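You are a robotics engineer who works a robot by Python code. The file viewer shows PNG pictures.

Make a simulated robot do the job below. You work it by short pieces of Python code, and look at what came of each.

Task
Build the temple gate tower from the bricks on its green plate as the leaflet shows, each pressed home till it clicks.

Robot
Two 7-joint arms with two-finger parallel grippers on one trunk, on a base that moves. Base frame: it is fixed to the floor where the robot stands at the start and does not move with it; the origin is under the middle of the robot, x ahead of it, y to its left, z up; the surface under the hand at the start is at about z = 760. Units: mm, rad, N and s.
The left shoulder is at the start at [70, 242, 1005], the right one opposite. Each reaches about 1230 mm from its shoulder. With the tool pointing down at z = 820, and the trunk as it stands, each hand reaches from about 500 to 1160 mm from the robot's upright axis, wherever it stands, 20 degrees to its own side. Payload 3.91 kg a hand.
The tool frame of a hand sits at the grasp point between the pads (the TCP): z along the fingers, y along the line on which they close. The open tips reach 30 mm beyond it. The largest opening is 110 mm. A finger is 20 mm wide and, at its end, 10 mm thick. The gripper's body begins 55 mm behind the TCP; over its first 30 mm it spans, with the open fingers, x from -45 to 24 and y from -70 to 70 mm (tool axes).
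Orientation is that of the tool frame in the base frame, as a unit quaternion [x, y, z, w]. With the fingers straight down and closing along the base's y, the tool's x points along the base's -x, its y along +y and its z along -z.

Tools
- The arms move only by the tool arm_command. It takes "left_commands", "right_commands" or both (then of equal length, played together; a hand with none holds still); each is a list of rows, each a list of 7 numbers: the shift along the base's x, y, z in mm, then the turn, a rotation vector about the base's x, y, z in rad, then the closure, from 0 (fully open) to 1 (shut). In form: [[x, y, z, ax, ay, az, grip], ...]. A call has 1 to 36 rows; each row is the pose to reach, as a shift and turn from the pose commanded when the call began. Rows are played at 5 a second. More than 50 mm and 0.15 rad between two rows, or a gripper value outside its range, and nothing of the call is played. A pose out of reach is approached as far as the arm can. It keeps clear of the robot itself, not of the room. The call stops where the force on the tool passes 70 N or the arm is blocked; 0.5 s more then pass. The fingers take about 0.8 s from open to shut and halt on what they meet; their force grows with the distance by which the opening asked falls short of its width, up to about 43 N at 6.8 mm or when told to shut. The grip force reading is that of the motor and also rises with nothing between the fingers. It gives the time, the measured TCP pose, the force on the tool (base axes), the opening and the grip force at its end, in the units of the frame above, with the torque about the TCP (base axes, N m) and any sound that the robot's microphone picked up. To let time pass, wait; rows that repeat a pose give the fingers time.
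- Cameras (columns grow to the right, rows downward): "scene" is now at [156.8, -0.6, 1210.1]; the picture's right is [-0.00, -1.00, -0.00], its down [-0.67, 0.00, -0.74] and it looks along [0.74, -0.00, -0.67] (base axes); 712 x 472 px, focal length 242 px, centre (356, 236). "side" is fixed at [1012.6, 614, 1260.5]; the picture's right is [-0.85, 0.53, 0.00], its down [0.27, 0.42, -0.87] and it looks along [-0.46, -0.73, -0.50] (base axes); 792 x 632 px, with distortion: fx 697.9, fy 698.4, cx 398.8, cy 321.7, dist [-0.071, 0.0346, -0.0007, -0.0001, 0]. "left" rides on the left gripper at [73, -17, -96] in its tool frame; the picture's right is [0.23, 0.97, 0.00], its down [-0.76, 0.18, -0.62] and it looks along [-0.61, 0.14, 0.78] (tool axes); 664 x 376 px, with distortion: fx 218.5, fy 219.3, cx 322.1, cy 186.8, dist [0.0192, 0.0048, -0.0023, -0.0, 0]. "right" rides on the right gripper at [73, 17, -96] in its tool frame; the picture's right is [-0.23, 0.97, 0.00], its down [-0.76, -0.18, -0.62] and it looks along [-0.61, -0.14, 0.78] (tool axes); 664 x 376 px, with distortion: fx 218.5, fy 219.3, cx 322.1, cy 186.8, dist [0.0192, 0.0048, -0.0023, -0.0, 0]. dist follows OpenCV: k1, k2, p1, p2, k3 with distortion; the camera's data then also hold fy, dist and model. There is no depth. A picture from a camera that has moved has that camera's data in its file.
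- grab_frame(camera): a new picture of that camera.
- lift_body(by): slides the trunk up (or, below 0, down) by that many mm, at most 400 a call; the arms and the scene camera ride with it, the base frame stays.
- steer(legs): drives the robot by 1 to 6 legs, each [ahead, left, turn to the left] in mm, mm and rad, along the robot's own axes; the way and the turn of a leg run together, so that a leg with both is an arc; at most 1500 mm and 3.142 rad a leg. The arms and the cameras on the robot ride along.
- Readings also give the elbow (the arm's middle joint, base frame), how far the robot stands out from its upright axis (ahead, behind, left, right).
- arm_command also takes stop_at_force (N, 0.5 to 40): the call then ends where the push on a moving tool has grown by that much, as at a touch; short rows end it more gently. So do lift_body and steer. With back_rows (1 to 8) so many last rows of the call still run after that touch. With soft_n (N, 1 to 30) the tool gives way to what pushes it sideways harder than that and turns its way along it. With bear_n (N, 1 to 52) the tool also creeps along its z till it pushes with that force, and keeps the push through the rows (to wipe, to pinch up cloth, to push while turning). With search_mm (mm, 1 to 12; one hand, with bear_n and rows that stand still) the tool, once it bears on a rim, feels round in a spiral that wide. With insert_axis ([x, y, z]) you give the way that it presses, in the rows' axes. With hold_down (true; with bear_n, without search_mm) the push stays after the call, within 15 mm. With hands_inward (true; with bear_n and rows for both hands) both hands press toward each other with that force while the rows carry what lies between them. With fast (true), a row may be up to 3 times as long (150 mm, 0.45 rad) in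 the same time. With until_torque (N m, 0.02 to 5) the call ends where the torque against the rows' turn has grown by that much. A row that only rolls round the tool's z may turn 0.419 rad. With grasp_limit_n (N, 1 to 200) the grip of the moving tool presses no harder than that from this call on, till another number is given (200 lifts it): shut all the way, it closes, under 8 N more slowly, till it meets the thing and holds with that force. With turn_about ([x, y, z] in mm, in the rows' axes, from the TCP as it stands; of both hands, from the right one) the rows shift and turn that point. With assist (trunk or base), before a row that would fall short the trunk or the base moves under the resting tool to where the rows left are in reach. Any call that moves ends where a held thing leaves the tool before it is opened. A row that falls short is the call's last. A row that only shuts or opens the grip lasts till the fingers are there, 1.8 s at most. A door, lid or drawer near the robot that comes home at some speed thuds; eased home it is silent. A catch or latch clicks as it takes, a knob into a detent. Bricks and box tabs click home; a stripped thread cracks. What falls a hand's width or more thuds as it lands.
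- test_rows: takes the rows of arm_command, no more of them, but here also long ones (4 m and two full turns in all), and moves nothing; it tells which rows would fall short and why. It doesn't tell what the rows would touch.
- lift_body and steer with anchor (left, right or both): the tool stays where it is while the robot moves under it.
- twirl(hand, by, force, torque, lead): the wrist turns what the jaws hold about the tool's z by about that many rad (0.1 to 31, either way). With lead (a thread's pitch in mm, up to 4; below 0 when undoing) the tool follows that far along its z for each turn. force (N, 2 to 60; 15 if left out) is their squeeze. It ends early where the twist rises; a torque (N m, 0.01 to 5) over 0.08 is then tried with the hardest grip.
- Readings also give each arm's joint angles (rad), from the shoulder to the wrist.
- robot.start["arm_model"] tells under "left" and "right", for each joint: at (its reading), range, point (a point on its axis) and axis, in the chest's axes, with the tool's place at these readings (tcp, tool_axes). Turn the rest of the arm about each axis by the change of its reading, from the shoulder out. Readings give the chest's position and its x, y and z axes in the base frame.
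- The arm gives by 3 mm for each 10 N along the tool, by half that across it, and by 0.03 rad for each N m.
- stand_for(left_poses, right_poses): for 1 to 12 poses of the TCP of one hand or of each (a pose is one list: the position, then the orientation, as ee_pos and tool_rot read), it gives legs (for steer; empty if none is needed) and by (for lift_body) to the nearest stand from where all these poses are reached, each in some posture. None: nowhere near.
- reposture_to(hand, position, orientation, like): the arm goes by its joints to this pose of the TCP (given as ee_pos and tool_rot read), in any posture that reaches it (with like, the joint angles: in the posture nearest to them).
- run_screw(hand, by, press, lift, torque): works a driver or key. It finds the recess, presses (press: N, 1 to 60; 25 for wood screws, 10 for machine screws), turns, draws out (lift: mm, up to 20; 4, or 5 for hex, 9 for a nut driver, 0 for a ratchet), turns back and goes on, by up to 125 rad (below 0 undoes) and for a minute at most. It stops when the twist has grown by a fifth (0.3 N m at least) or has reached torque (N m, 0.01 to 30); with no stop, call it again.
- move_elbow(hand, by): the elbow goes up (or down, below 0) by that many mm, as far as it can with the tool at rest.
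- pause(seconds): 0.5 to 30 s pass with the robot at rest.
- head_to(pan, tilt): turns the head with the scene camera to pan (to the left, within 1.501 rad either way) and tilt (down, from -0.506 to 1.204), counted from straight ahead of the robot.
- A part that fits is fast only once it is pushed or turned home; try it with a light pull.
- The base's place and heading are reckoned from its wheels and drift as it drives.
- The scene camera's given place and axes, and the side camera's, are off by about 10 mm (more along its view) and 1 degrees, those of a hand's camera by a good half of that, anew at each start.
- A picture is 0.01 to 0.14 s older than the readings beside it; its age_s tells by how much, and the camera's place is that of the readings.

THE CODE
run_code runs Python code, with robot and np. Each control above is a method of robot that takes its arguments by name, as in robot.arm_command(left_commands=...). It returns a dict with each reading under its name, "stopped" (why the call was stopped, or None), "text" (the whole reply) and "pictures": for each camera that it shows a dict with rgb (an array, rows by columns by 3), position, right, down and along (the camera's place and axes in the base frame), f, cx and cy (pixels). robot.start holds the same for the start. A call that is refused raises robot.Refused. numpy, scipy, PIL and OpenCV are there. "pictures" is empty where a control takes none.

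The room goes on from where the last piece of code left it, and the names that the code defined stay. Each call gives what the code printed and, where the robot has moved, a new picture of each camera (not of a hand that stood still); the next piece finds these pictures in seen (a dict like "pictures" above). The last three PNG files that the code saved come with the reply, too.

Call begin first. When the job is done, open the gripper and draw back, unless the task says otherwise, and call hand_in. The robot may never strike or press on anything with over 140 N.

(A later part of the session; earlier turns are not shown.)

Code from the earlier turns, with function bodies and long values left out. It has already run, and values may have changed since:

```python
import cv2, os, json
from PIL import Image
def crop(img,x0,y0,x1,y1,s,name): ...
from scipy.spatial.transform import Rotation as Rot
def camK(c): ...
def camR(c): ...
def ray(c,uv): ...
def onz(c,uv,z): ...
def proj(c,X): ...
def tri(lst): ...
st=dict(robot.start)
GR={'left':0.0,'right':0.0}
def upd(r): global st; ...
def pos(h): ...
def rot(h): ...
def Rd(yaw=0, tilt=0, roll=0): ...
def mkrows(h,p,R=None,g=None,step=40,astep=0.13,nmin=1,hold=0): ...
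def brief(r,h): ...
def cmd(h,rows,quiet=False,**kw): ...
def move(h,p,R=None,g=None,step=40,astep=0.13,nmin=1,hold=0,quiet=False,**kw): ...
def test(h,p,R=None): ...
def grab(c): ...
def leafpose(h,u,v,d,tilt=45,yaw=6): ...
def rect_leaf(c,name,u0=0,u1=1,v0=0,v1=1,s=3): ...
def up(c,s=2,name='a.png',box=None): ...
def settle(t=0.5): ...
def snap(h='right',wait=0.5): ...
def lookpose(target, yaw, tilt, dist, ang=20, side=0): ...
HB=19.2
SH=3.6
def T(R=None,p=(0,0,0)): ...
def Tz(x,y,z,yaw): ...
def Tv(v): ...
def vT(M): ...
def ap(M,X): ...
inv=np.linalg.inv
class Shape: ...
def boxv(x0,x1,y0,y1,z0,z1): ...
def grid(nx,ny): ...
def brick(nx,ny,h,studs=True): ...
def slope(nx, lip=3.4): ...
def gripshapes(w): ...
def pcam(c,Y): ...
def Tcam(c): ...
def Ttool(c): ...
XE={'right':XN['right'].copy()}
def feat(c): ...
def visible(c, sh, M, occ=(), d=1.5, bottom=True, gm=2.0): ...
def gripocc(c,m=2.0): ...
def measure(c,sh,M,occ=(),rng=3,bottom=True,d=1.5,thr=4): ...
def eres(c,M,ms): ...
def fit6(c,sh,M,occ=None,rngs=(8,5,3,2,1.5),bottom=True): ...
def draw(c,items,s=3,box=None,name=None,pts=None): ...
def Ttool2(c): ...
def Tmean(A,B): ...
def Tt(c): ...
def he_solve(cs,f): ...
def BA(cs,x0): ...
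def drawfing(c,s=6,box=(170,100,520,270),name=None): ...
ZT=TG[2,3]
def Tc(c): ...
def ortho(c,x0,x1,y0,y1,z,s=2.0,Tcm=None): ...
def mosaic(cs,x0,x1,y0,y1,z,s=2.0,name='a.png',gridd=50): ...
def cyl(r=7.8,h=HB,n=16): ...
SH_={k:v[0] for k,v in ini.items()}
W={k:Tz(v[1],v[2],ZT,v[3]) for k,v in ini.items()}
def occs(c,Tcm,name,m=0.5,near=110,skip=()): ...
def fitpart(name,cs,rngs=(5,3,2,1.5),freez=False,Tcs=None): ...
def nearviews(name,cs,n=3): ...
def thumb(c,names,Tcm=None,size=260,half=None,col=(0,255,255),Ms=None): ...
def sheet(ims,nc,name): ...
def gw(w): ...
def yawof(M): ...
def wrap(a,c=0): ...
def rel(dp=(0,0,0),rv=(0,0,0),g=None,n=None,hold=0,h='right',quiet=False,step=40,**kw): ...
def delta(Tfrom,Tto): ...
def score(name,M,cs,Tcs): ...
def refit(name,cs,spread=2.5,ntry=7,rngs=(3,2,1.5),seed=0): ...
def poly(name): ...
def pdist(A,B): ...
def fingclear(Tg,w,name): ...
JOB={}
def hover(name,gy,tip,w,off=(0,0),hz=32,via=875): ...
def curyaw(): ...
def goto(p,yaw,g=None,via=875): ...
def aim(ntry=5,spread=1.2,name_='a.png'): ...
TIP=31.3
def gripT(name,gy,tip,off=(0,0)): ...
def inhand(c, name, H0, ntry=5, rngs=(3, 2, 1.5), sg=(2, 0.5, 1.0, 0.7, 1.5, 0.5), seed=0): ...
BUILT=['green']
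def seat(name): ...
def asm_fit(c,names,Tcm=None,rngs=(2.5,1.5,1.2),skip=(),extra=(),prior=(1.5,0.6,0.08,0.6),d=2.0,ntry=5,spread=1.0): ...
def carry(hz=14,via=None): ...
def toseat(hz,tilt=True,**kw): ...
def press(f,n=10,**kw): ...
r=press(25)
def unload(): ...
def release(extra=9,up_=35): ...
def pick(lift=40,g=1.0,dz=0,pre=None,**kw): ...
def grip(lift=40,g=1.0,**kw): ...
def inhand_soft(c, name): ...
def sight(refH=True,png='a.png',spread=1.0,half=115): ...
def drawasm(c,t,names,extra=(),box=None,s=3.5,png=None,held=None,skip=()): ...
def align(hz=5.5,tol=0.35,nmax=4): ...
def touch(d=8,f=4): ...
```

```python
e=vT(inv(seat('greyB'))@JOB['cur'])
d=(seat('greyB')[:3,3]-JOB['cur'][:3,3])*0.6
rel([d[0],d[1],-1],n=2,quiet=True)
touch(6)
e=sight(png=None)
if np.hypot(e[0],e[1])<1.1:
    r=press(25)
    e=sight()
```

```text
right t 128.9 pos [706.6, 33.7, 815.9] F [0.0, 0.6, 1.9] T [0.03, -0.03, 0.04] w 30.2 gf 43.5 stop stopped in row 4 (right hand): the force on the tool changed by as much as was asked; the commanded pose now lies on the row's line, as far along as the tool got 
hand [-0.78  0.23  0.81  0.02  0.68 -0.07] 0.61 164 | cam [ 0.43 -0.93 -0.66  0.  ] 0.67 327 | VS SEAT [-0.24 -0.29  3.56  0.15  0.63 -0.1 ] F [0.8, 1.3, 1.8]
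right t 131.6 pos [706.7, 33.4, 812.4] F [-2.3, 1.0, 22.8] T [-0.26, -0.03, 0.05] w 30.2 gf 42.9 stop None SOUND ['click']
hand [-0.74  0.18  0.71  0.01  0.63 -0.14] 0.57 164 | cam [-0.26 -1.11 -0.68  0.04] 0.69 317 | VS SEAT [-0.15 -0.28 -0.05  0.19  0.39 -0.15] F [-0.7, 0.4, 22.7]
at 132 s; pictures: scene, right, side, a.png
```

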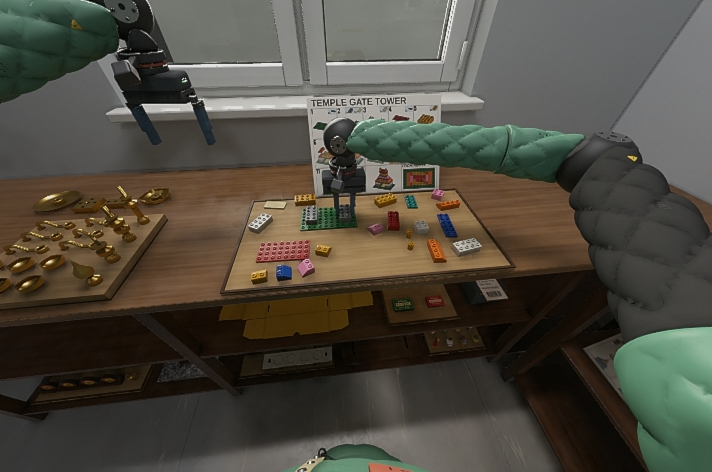

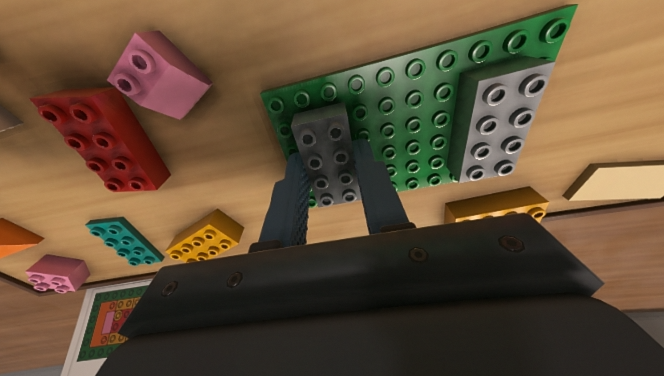

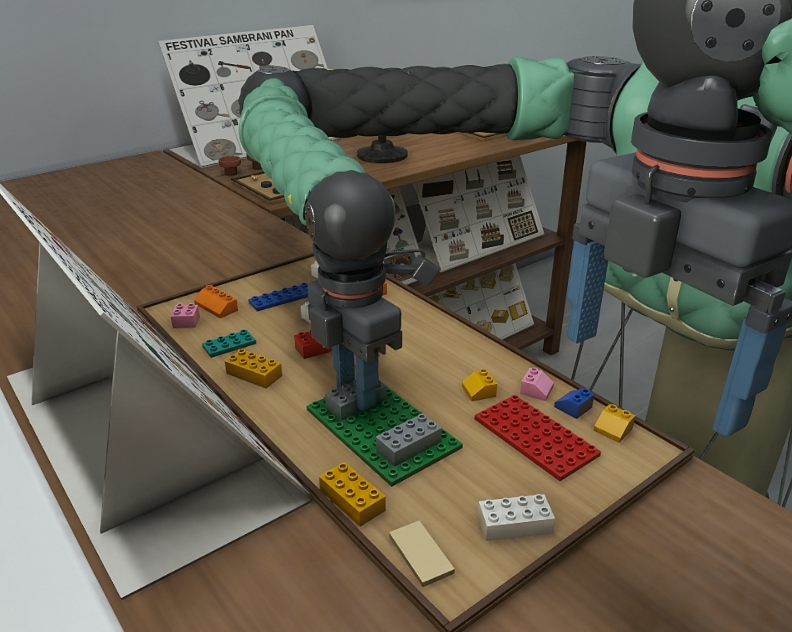

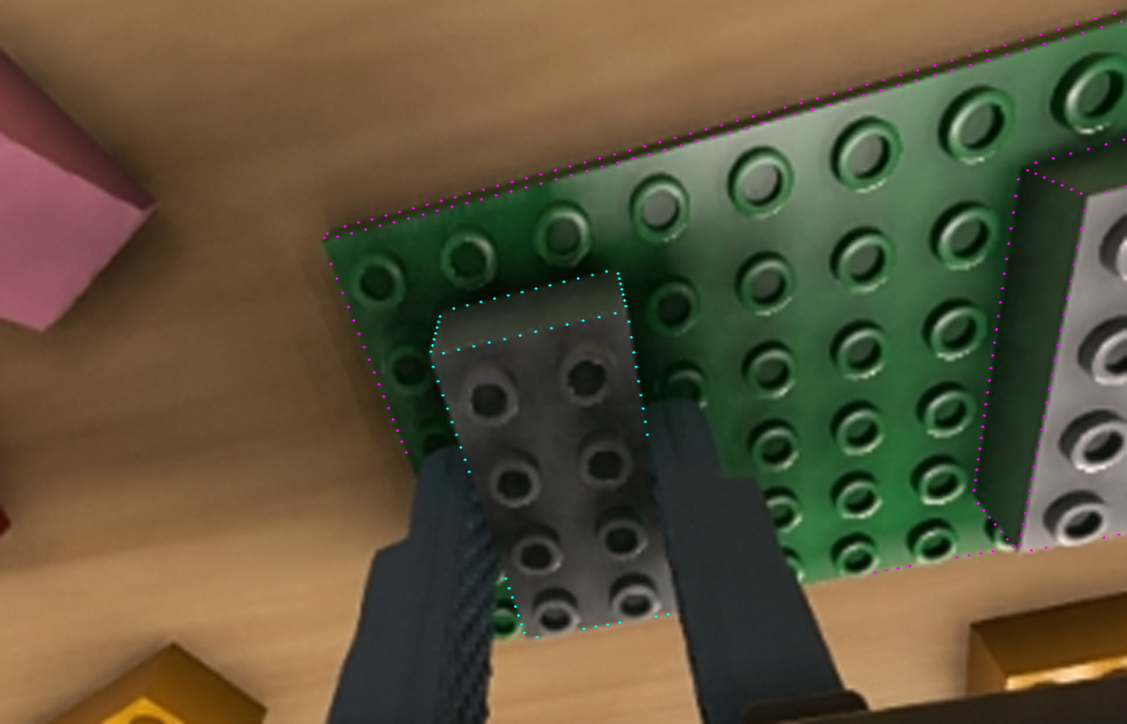

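```python
release()
def flip(name,a=180): W[name]=W[name]@Tz(0,0,0,a)
flip('tile')
hover('tile',90,2.5,74,hz=28)
aim()
```

```text
unloaded 1.7
right t 136.9 pos [707.9, 33.2, 847.6] F [0.1, 0.8, 0.5] T [-0.01, 0.0, -0.01] w 39.4 gf 0.1 stop None 
tool yaw -4.5927259953583786 clear [(11.3, 'yelA'), (40.7, 'green'), (50.1, 'whiteA')]
fit shift [ 0.   -1.23 -0.3 ] score 0.66 to go [ -1.32   0.25 -27.78] [ 0.06 -0.12 -0.14] w 74.4
at 141 s; pictures: scene, right, side, a.png
```

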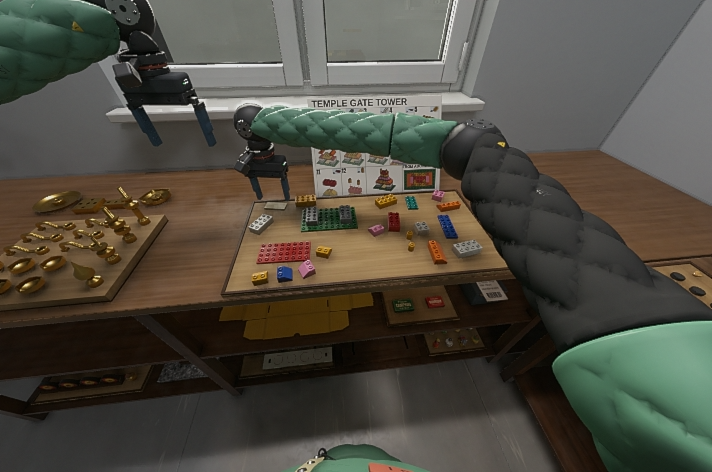

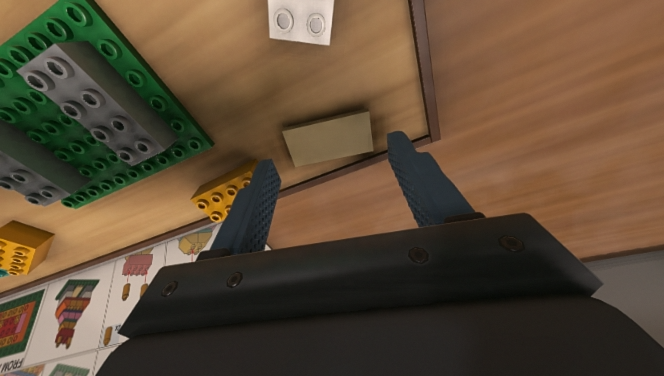

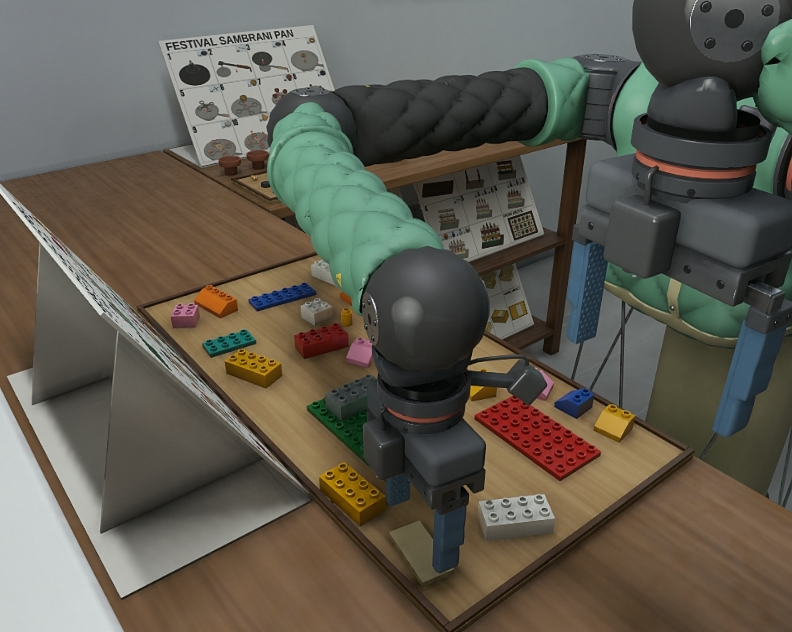

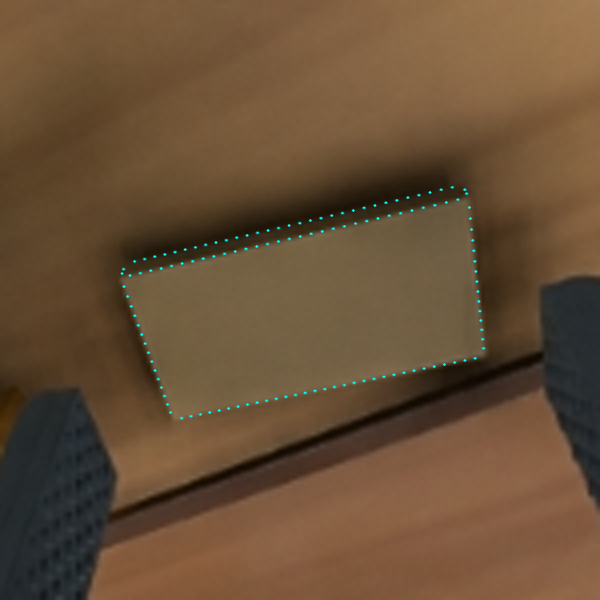

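```python
def pick_flat(tip,lift=40,g=1.0,**kw):
    name=JOB['name'];dp=JOB['dp'].copy();rv=JOB['rv']
    rel([dp[0],dp[1],-8],rv,n=2,quiet=True)
    r=rel([0,0,dp[2]+8],n=6,stop_at_force=5,quiet=True)
    if r['stopped']: print('STOPPED on the way down'); return False
    r=rel([0,0,-tip-4],n=14,stop_at_force=2.5,quiet=True)
    c0=snap();f=st['right_mean force'][2];z0=Tt(c0)[2,3]
    print('touch z',z0,'f',f)
    rel([0,0,tip+max(f,0)/2.3],n=2,quiet=True)
    c1=snap()
    t0=Tc(c0);M0=fit6(c0,SH_[name],inv(t0)@W[name],occs(c0,t0,name),rngs=(3,2,1.5))[0]
    print('read rise',Tt(c1)[2,3]-z0)
    JOB['c0']=c0;JOB['c1']=c1
    return True
pick_flat(2.5)
aim(spread=0.7)
```

```text
right t 145.9 pos [763.0, 254.0, 798.0] F [0.0, -0.7, 0.9] T [-0.01, 0.01, 0.0] w 74.4 gf 0.1 stop stopped in row 10 (right hand): the force on the tool changed by as much as was asked; the commanded pose now lies on the row's line, as far along as the tool got 
touch z 798.7007841797454 f 0.19
read rise 1.4657485987628434
fit shift [0.05 0.31 0.04] score 0.64 to go [-0.04  0.15  0.28] [ 0.09 -0.1  -0.08] w 74.4
at 148 s; pictures: scene, right, side, a.png
```

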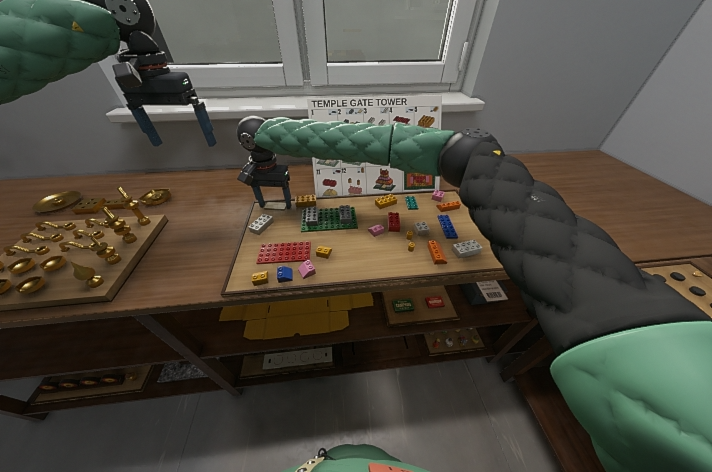

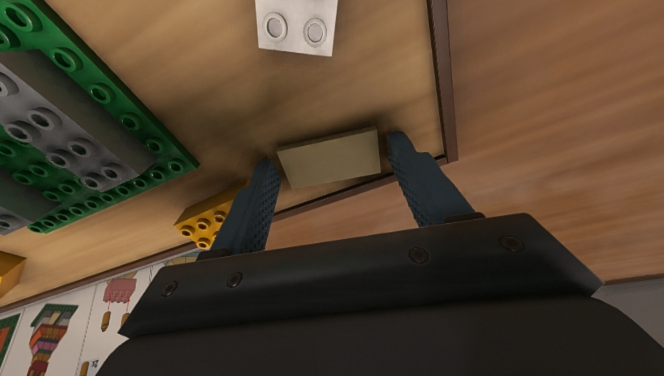

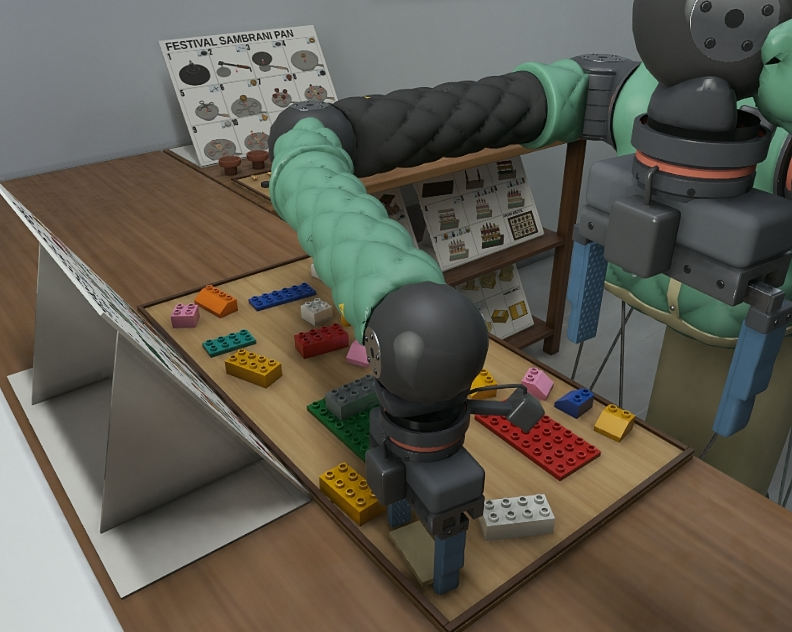

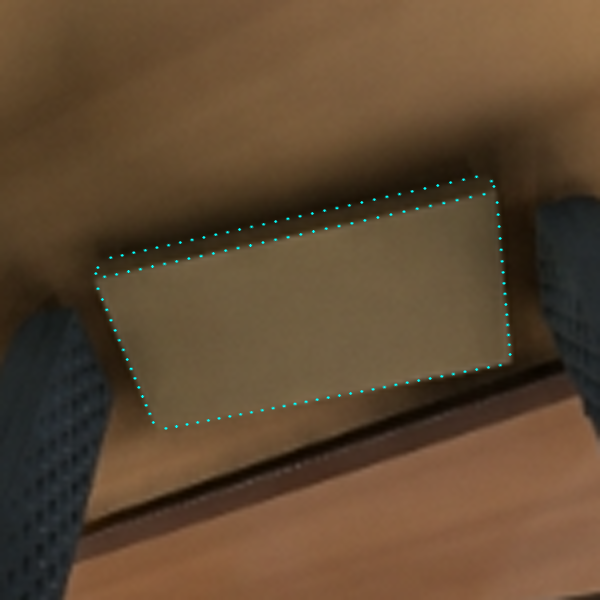

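```python
def vis_tool(c,names):
    return asm_fit(c,names,ntry=3)[1]@inv(XE['right'])
a0=vis_tool(JOB['c0'],BUILT+['tile']);a1=vis_tool(JOB['c1'],BUILT+['tile'])
print(a0[:3,3],a1[:3,3])
grip(35)
```

```text
[763.26 252.93 798.88] [763.23 252.64 800.97]
right t 149.5 pos [763.0, 254.1, 799.9] F [-0.3, 0.7, 0.0] T [-0.03, 0.01, 0.0] w 62.6 gf 42.4 stop None 
held [ 0.55  5.08 -7.16 24.77  0.02 -0.1 ] 0.42 236 w 62.6 gf 42.9
at 151 s; pictures: scene, right, side, h.png
```

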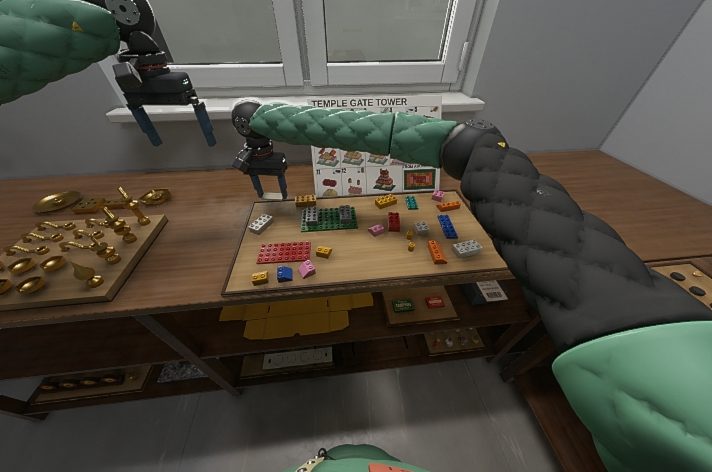

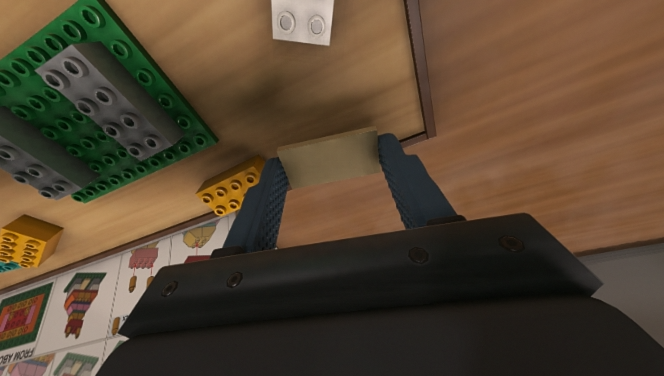

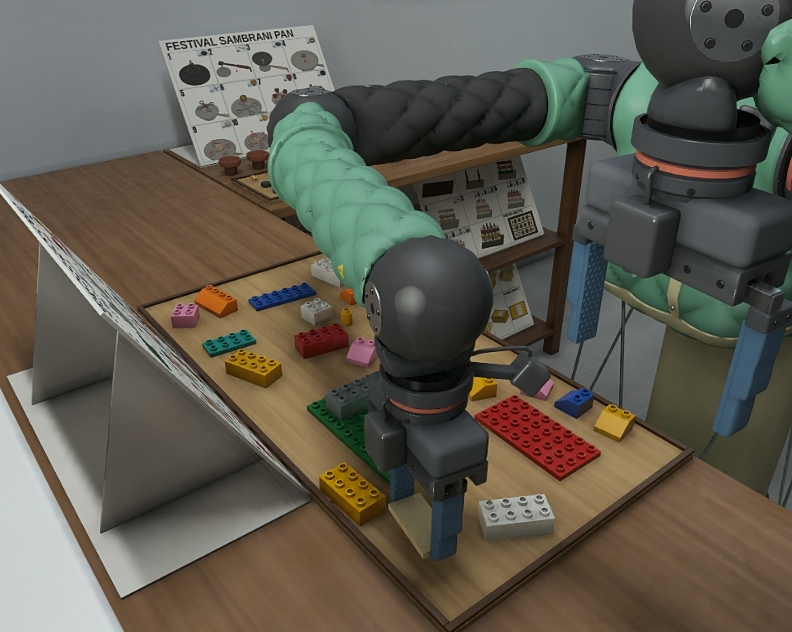

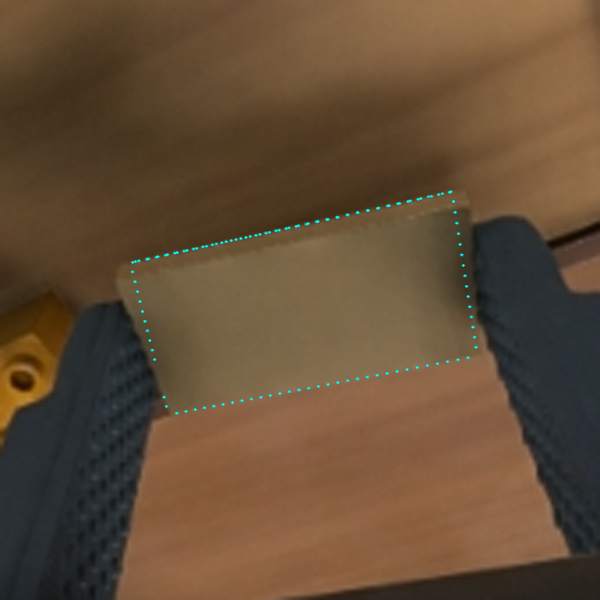

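```python
def gn(f,v,sg,fs,wp=1.2,it=6):
    v=v.copy()
    for _ in range(it):
        r=f(v)
        if len(r)==0: return v*0
        J=np.stack([(f(v+np.eye(len(v))[k]*0.01)-r)/0.01 for k in range(len(v))],1)
        w=1/(1+(r/fs)**2);Pm=(wp/sg)**2
        dv=-np.linalg.solve(J.T@(J*w[:,None])+np.diag(Pm),J.T@(w*r)+Pm*v);v+=dv
        if abs(dv).max()<0.005: break
    return v
def inhand(c,name,H0,ntry=5,rngs=(2.5,1.5,1.2),sg=(1.5,0.4,0.7,0.3,0.4,0.3),seed=0):
    Xi=inv(XE['right']);sh=SH_[name];oc=gripocc(c,0.3);rs=np.random.RandomState(seed);best=(-1e9,);sg=np.array(sg,float)
    def Hv(v):
        M=H0.copy();M[:3,3]+=v[:3];M[:3,:3]=Rot.from_rotvec(np.radians(v[3:])).as_matrix()@H0[:3,:3];return M
    for i in range(ntry):
        v=rs.randn(6)*sg*0.6*(i>0)
        for rg in rngs:
            ms=measure(c,sh,Xi@Hv(v),oc,rg,d=1.0,thr=3)
            v=gn(lambda v:eres(c,Xi@Hv(v),ms),v,sg,max(0.4,rg/4),0.8)
        ms=measure(c,sh,Xi@Hv(v),oc,1.5,d=1.0,thr=3);nv=len(visible(c,sh,Xi@Hv(v),oc,1.0)[0])
        sc=(ms[3]*np.exp(-0.5*(eres(c,Xi@Hv(v),ms)/ms[3]/0.5)**2)).sum()/max(nv,1)-0.004*((v/sg)**2).sum()
        if sc>best[0]: best=(sc,Hv(v),v,nv)
    return best
def inhand_soft(c,name):
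    H0=JOB.get('H0',inv(JOB['G']))
    return inhand(c,name,H0,ntry=3,rngs=(2,1.5,1.2),sg=(0.8,0.4,0.6,0.3,0.4,0.3))
def grip(lift=40,g=1.0,**kw):
    name=JOB['name']
    r=rel(g=g,n=1,hold=3,**kw)
    r=rel([0,0,lift],n=5,quiet=True)
    return held()
def held():
    name=JOB['name'];c=snap();JOB['c']=c
    sc,H,v,nv=inhand(c,name,inv(JOB['G']));JOB['H']=H
    H0=H.copy();H0[:3,:3]=inv(JOB['G'])[:3,:3];JOB['H0']=H0
    print('held',vT(JOB['G']@H),round(sc,2),nv,'w',c['w'],'gf',st['right_grip_force'])
    Image.fromarray(thumb(c,[name],size=600,half=85,Ms=[inv(XE['right'])@H])).save('h.png')
    return True
def asm_fit(c,names,Tcm=None,rngs=(2.5,1.5,1.2),skip=(),extra=(),prior=(1.2,0.6,0.06,0.4),d=2.0,ntry=5,spread=1.0):
    T0=(Tc(c) if Tcm is None else Tcm).copy()
    def cam(v):
        M=T0.copy();M[:3,3]+=v[:3];M[:3,:3]=Rot.from_rotvec(np.radians(v[3:])).as_matrix()@T0[:3,:3];return M
    sg=np.array([prior[0],prior[0],prior[1],prior[2],prior[2],prior[3]]);best=(-1,)
    def meas(v,rg):
        t=cam(v);return [measure(c,SH_[n],inv(t)@W[n],occs(c,t,n,skip=skip,near=130)+list(extra),rg,d=d) for n in names]
    for i in range(ntry):
        v=np.zeros(6)
        if i: v[:2]=spread*1.3*np.array([np.cos(i*2*np.pi/(ntry-1)+.6),np.sin(i*2*np.pi/(ntry-1)+.6)])
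        for rg in rngs:
            mss=meas(v,rg)
            def f(v):
                ti=inv(cam(v));return np.concatenate([eres(c,ti@W[n],ms) for n,ms in zip(names,mss) if len(ms[0])])
            v=gn(f,v,sg,max(0.4,rg/4),0.9)
        mss=meas(v,1.5);ti=inv(cam(v))
        sc=sum((ms[3]*np.exp(-0.5*(eres(c,ti@W[n],ms)/ms[3]/0.5)**2)).sum() for n,ms in zip(names,mss) if len(ms[0]))
        if sc>best[0]: best=(sc,cam(v),v,sum(len(m[0]) for m in mss))
    return best
print('before grip',vT(JOB['G']@inv(a1)@W['tile']))
held()
carry();e=sight()
```

```text
before grip [-0.54  0.45 -0.57  0.1   0.09 -0.15]
held [-0.14  0.14 -0.01 -0.02  0.03 -0.08] 0.35 202 w 62.6 gf 43.1
place yaw 96.19448444810695 via 851.6138709228092
hand [-0.18 -0.1   0.4   0.19  0.05 -0.15] 0.79 202 | cam [-0.74 -0.76  0.59 -0.01] 0.68 332 | VS SEAT [ 0.05 -1.56 14.34 -0.06  0.18 -0.12] F [-0.3, 0.2, -0.3]
at 158 s; pictures: scene, right, side, h.png, a.png
```

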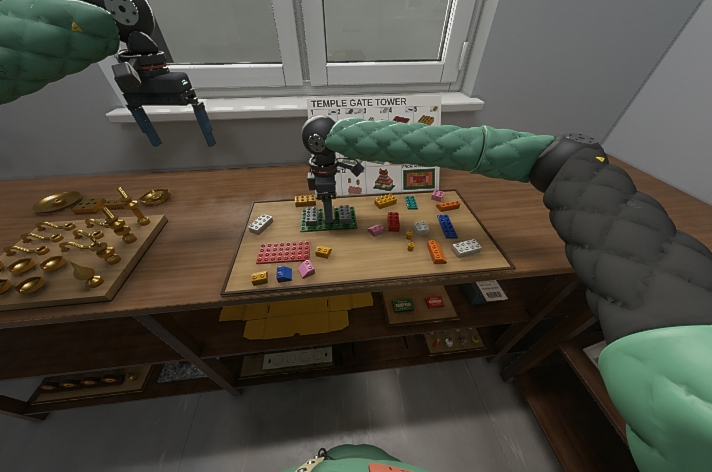

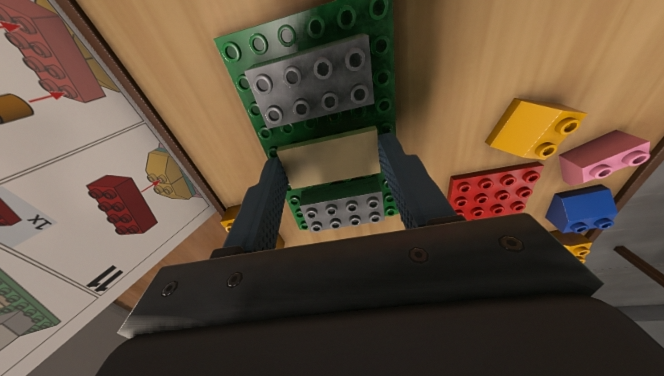

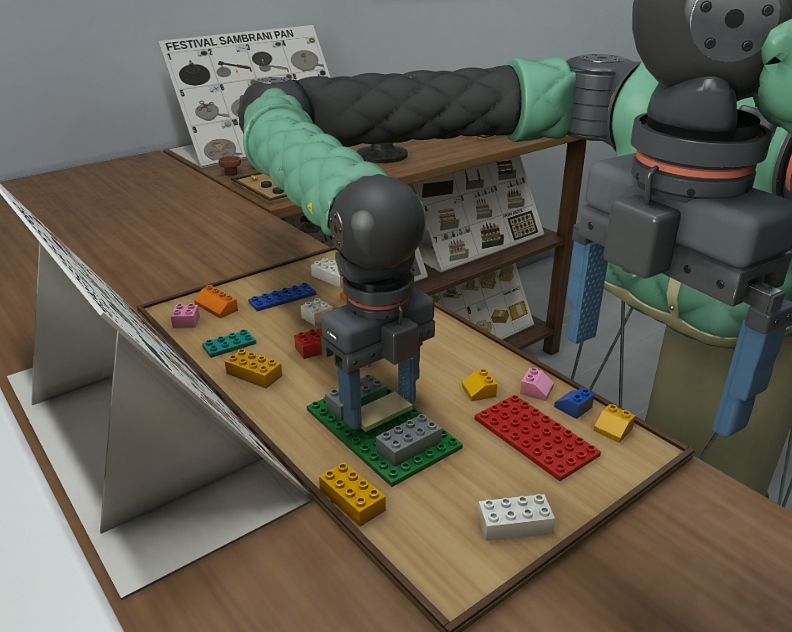

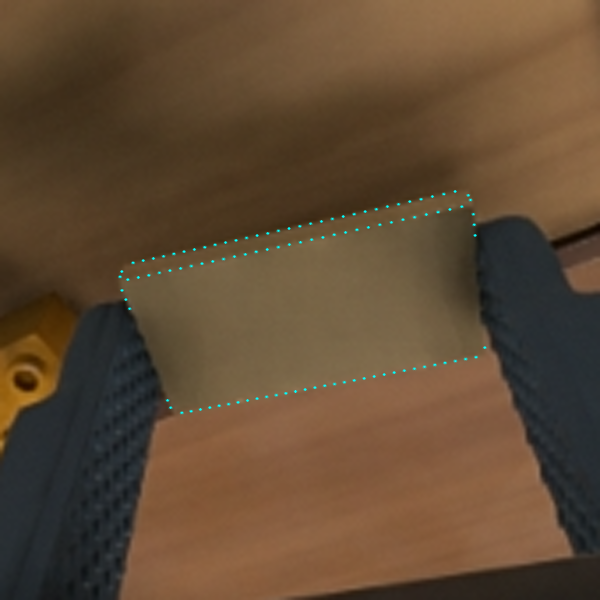

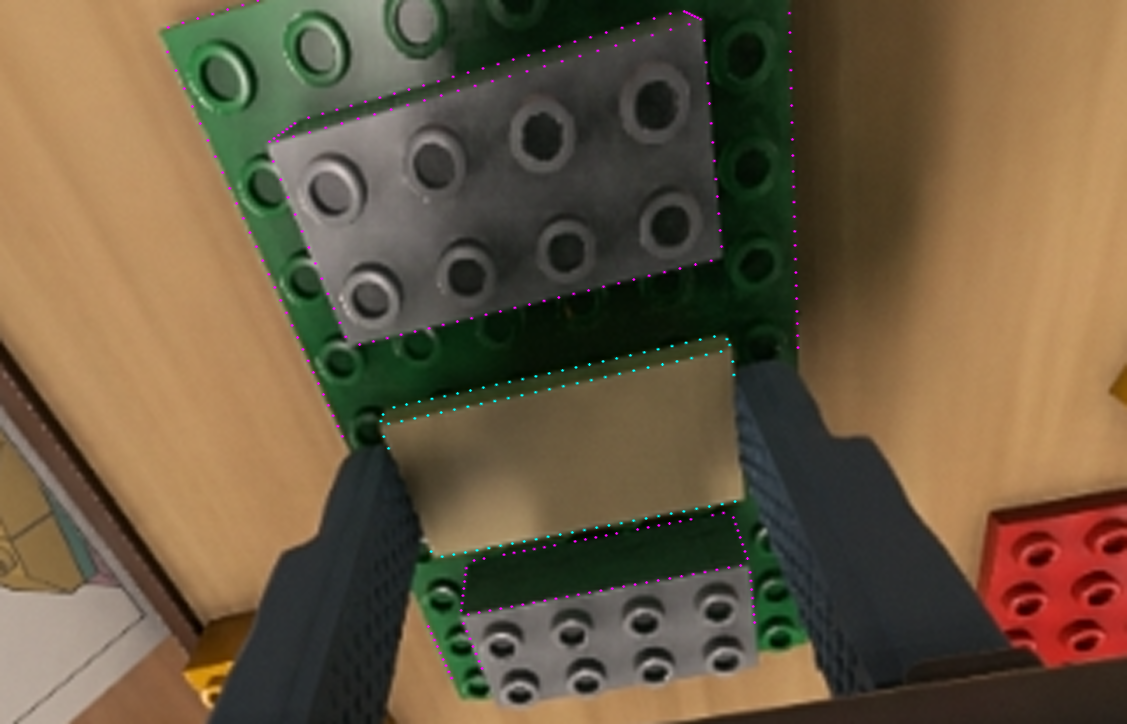

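```python
def corr(gain,hz):
    name=JOB['name'];S_=seat(name);d=S_[:3,3]-JOB['cur'][:3,3]
    dy=-vT(inv(S_)@JOB['cur'])[5]
    return rel([d[0]*gain,d[1]*gain,d[2]+hz],[0,0,np.radians(dy*gain)],n=max(2,int(abs(d[2]+hz)/3)+1),quiet=True)
def err(e,name):
    r=np.abs(SH_[name].v[:,:2]).max()
    return np.hypot(e[0],e[1])+abs(np.radians(e[5]))*r*(0 if name.startswith('rnd') else 0.7)
def setdown(tol=0.85,first=True,hz=6):
    name=JOB['name']
    if first:
        corr(0.9,hz);e=sight(png=None)
    for i in range(4):
        corr(0.55 if i==0 else 0.6,5.3)
        r=rel([0,0,-6],n=9,stop_at_force=3.5,quiet=True,) if False else cmdq([0,0,-6],9,3.5)
        e=sight()
        if err(e,name)<tol: return e
        print('off, lift and retry')
    return None
def cmdq(dp,n,f):
    dp=np.array(dp,float);rows=[list(map(float,np.r_[dp*i/n,0,0,0,GR['right']])) for i in range(1,n+1)]
    r=robot.arm_command(right_commands=rows,stop_at_force=f);upd(r)
    print('touch:',(r['stopped'] or 'NO STOP')[:18],r['right_force'],r.get('heard',''))
    return r
e=setdown()
if e is not None:
    r=press(25);e=sight()
```

```text
hand [-0.17 -0.1   0.38  0.17  0.04 -0.13] 0.73 202 | cam [-0.12 -0.3  -0.73  0.04] 0.66 312 | VS SEAT [-0.11  0.46  6.52 -0.04  0.1  -0.1 ] F [-0.3, 0.3, -0.3]
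touch: stopped in row 7 ( [0.5, -0.4, 0.9] 
hand [-0.18 -0.1   0.37  0.14  0.04 -0.12] 0.67 202 | cam [ 0.04 -0.6  -0.1   0.07] 0.67 307 | VS SEAT [ 0.07 -0.07  3.64 -0.03  0.05 -0.05] F [0.6, 1.0, 1.5]
right t 164.3 pos [702.3, 81.5, 807.7] F [-2.1, -1.8, 24.4] T [0.01, 0.05, 0.04] w 62.6 gf 43.0 stop None 
hand [-0.17 -0.1   0.29  0.06  0.03 -0.13] 0.70 202 | cam [-0.11 -0.44  0.09  0.14] 0.66 305 | VS SEAT [ 0.08 -0.04  1.88 -0.03  0.   -0.03] F [-2.7, -1.7, 25.5]
at 165 s; pictures: scene, right, side, a.png
```

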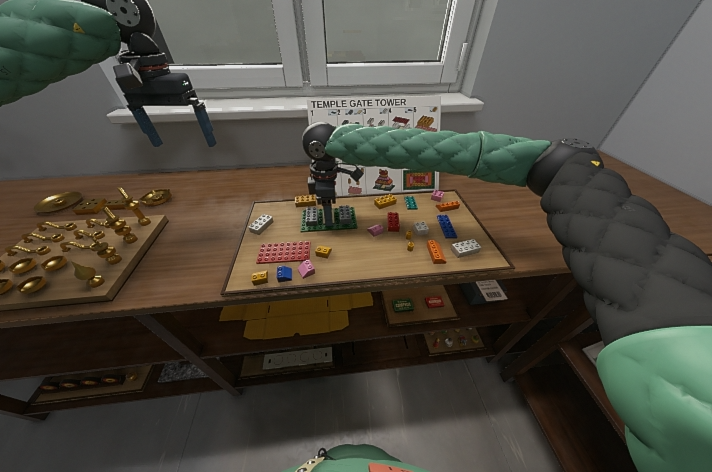

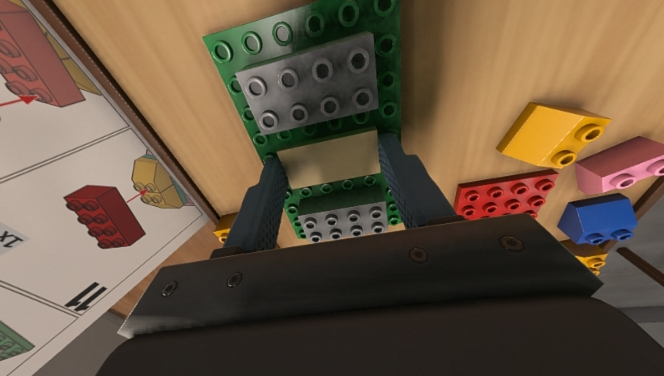

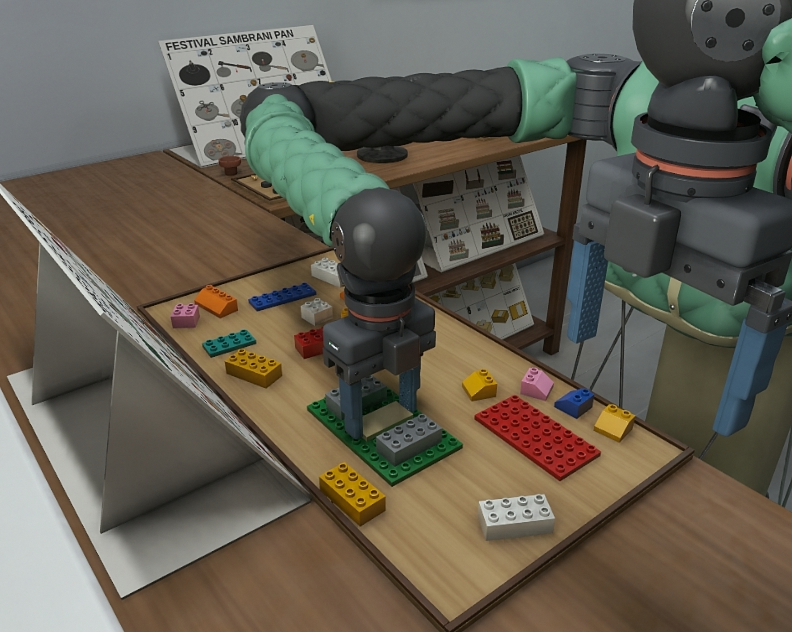

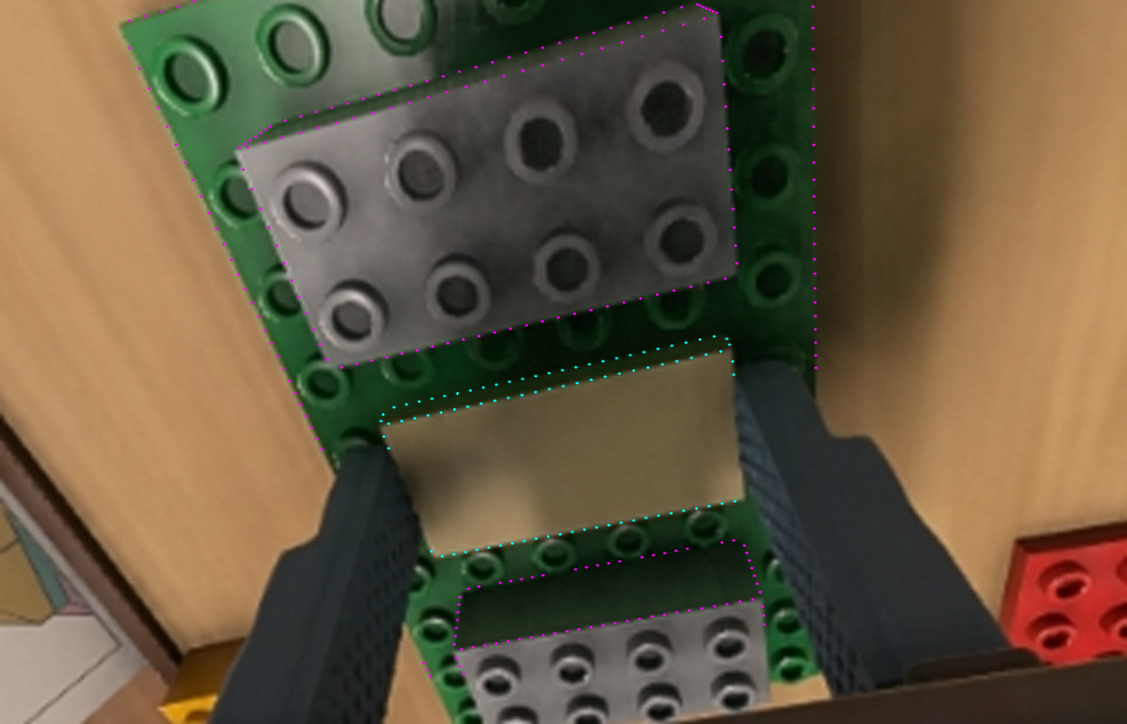

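```python
unload()
rel(g=gw(70),n=1,hold=1,quiet=True)
rel([0,0,14],n=4)
rel(g=gw(22),n=1,hold=1)
cmdq([0,0,-14],14,3.5)
c=snap();tv=asm_fit(c,BUILT,skip=('tile',))[1]@inv(XE['right']);print('tip over seat top',tv[2,3]-TIP-seat('tile')[2,3]-6.4, vT(inv(seat('tile'))@tv)[:2])
r=press(25)
c=snap();tv=asm_fit(c,BUILT,skip=('tile',))[1]@inv(XE['right']);print('tip over seat top',tv[2,3]-TIP-seat('tile')[2,3]-6.4)
```

```text
unloaded 0.7
right t 169.8 pos [702.4, 81.5, 820.5] F [0.1, 0.8, 0.0] T [0.03, 0.01, 0.01] w 69.7 gf 0.1 stop None 
right t 170.8 pos [702.3, 81.9, 820.5] F [-0.3, -0.6, 0.3] T [-0.01, -0.01, -0.03] w 21.7 gf 0.1 stop None 
touch: stopped in row 12  [-0.1, 1.3, 2.2] 
tip over seat top 1.8079794324034761 [ 0.14 -0.43]
right t 176.6 pos [701.8, 80.3, 810.4] F [-1.2, -0.8, 25.8] T [-0.03, 0.06, 0.01] w 21.6 gf 0.2 stop None SOUND ['click']
tip over seat top -0.26963402058302144
at 177 s; pictures: scene, right, side
```

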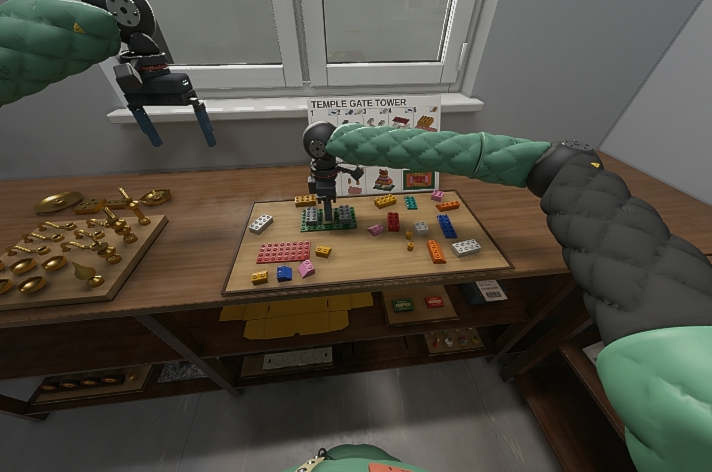

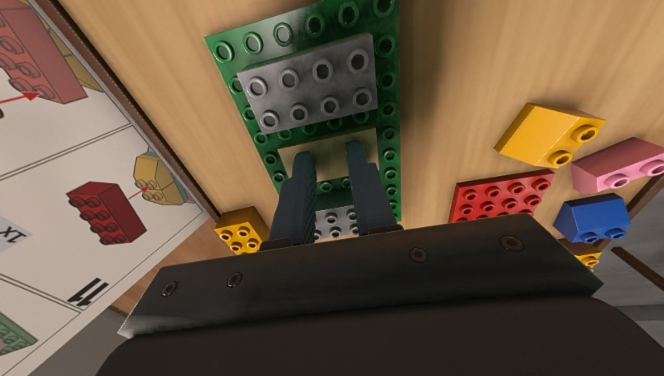

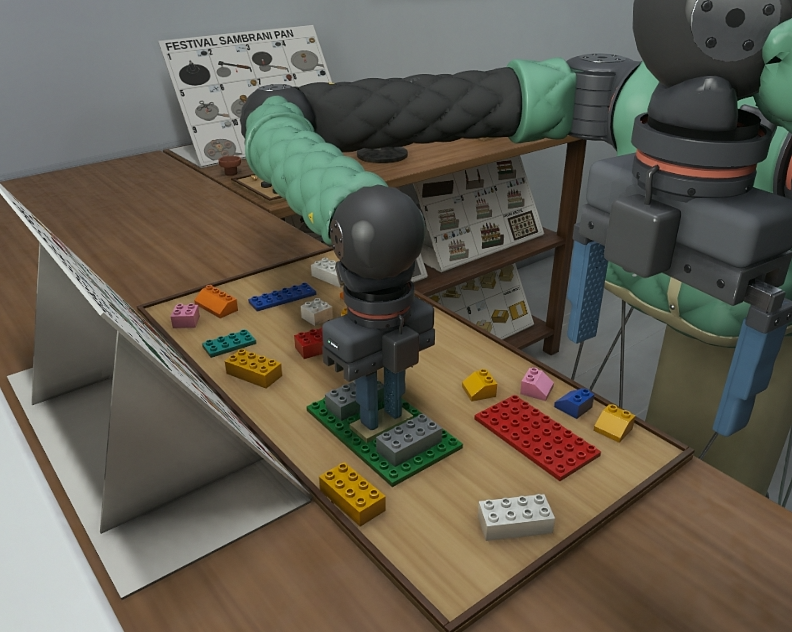

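```python
W['tile']=seat('tile');BUILT.append('tile')
rel([0,0,45],n=5,quiet=True)
def towertop(): return max([ap(W[k],SH_[k].v)[:,2].max() for k in BUILT]+[ZT+HB])+SH
def hover(name,gy,tip,w,off=(0,0),hz=32):
    G=gripT(name,gy,tip,off);JOB.clear();JOB.update(name=name,G=G,w=w)
    Tg=W[name]@G;print('tool yaw',round(wrap(yawof(W[name])+gy,60),1),'clear',fingclear(Tg,w,name))
    goto(Tg[:3,3]+[0,0,hz],wrap(yawof(W[name])+gy,60),gw(w),towertop()+TIP+28)
def do_place(f=25,tol=0.85):
    carry();e=sight(png=None)
    e=setdown(tol)
    if e is None: print('NOT ALIGNED'); return False
    r=press(f);e=sight()
    return 'click' in str(r.get('heard',''))
hover('whiteA',0,7,44)
aim()
if pick():
    print('clicked',do_place())
```

```text
tool yaw -23.9 clear [(52.0, 'redP'), (76.8, 'green'), (79.2, 'redP')]
fit shift [0.04 0.28 0.09] score 0.77 to go [ -1.09   1.84 -46.58] [ 0.05 -0.01 -1.3 ] w 43.7
right t 188.3 pos [670.0, 269.4, 846.5] F [-0.2, -0.4, -0.2] T [0.0, -0.02, -0.02] w 0.1 gf 30.4 stop None 
held [ 0.18  0.03  0.02  0.1   0.02 -0.18] 0.27 138 w 0.1 gf 30.7
place yaw 6.297747609348733 via 856.0831746102776
hand [-0.08 -0.01 -0.08  0.09 -0.07 -0.02] 0.29 140 | cam [ 0.06 -0.63 -0.88 -0.25] 0.56 501 | VS SEAT [-0.13 -0.43 13.23 -0.21 -0.32 -0.13] F [0.4, 0.8, 0.3]
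hand [ 0.59  0.06  0.08  0.07  0.06 -0.02] 0.31 138 | cam [-0.17 -0.6   0.18 -0.22] 0.57 497 | VS SEAT [ 0.62 -0.37  6.49 -0.25 -0.2  -0.13] F [0.0, 0.3, -0.2]
touch: NO STOP [-0.2, 0.2, -0.3] 
hand [ 0.34 -0.03 -0.11  0.12 -0.1  -0.01] 0.32 138 | cam [-0.29 -1.49 -0.86 -0.22] 0.55 466 | VS SEAT [-0.1  -0.16 -1.01 -0.18 -0.36 -0.12] F [0.5, 0.1, 1.0]
right t 199.4 pos [696.6, 128.7, 827.2] F [-1.3, -2.6, 24.6] T [-0.07, 0.14, 0.0] w 0.1 gf 30.6 stop None 
hand [ 0.8   0.07  0.09  0.09  0.03 -0.03] 0.32 138 | cam [-0.28 -0.62 -0.17 -0.27] 0.56 465 | VS SEAT [ 0.38 -0.19 -3.02 -0.1  -0.1  -0.2 ] F [-1.4, -1.5, 25.8]
clicked False
at 200 s; pictures: scene, right, side, h.png, a.png
```

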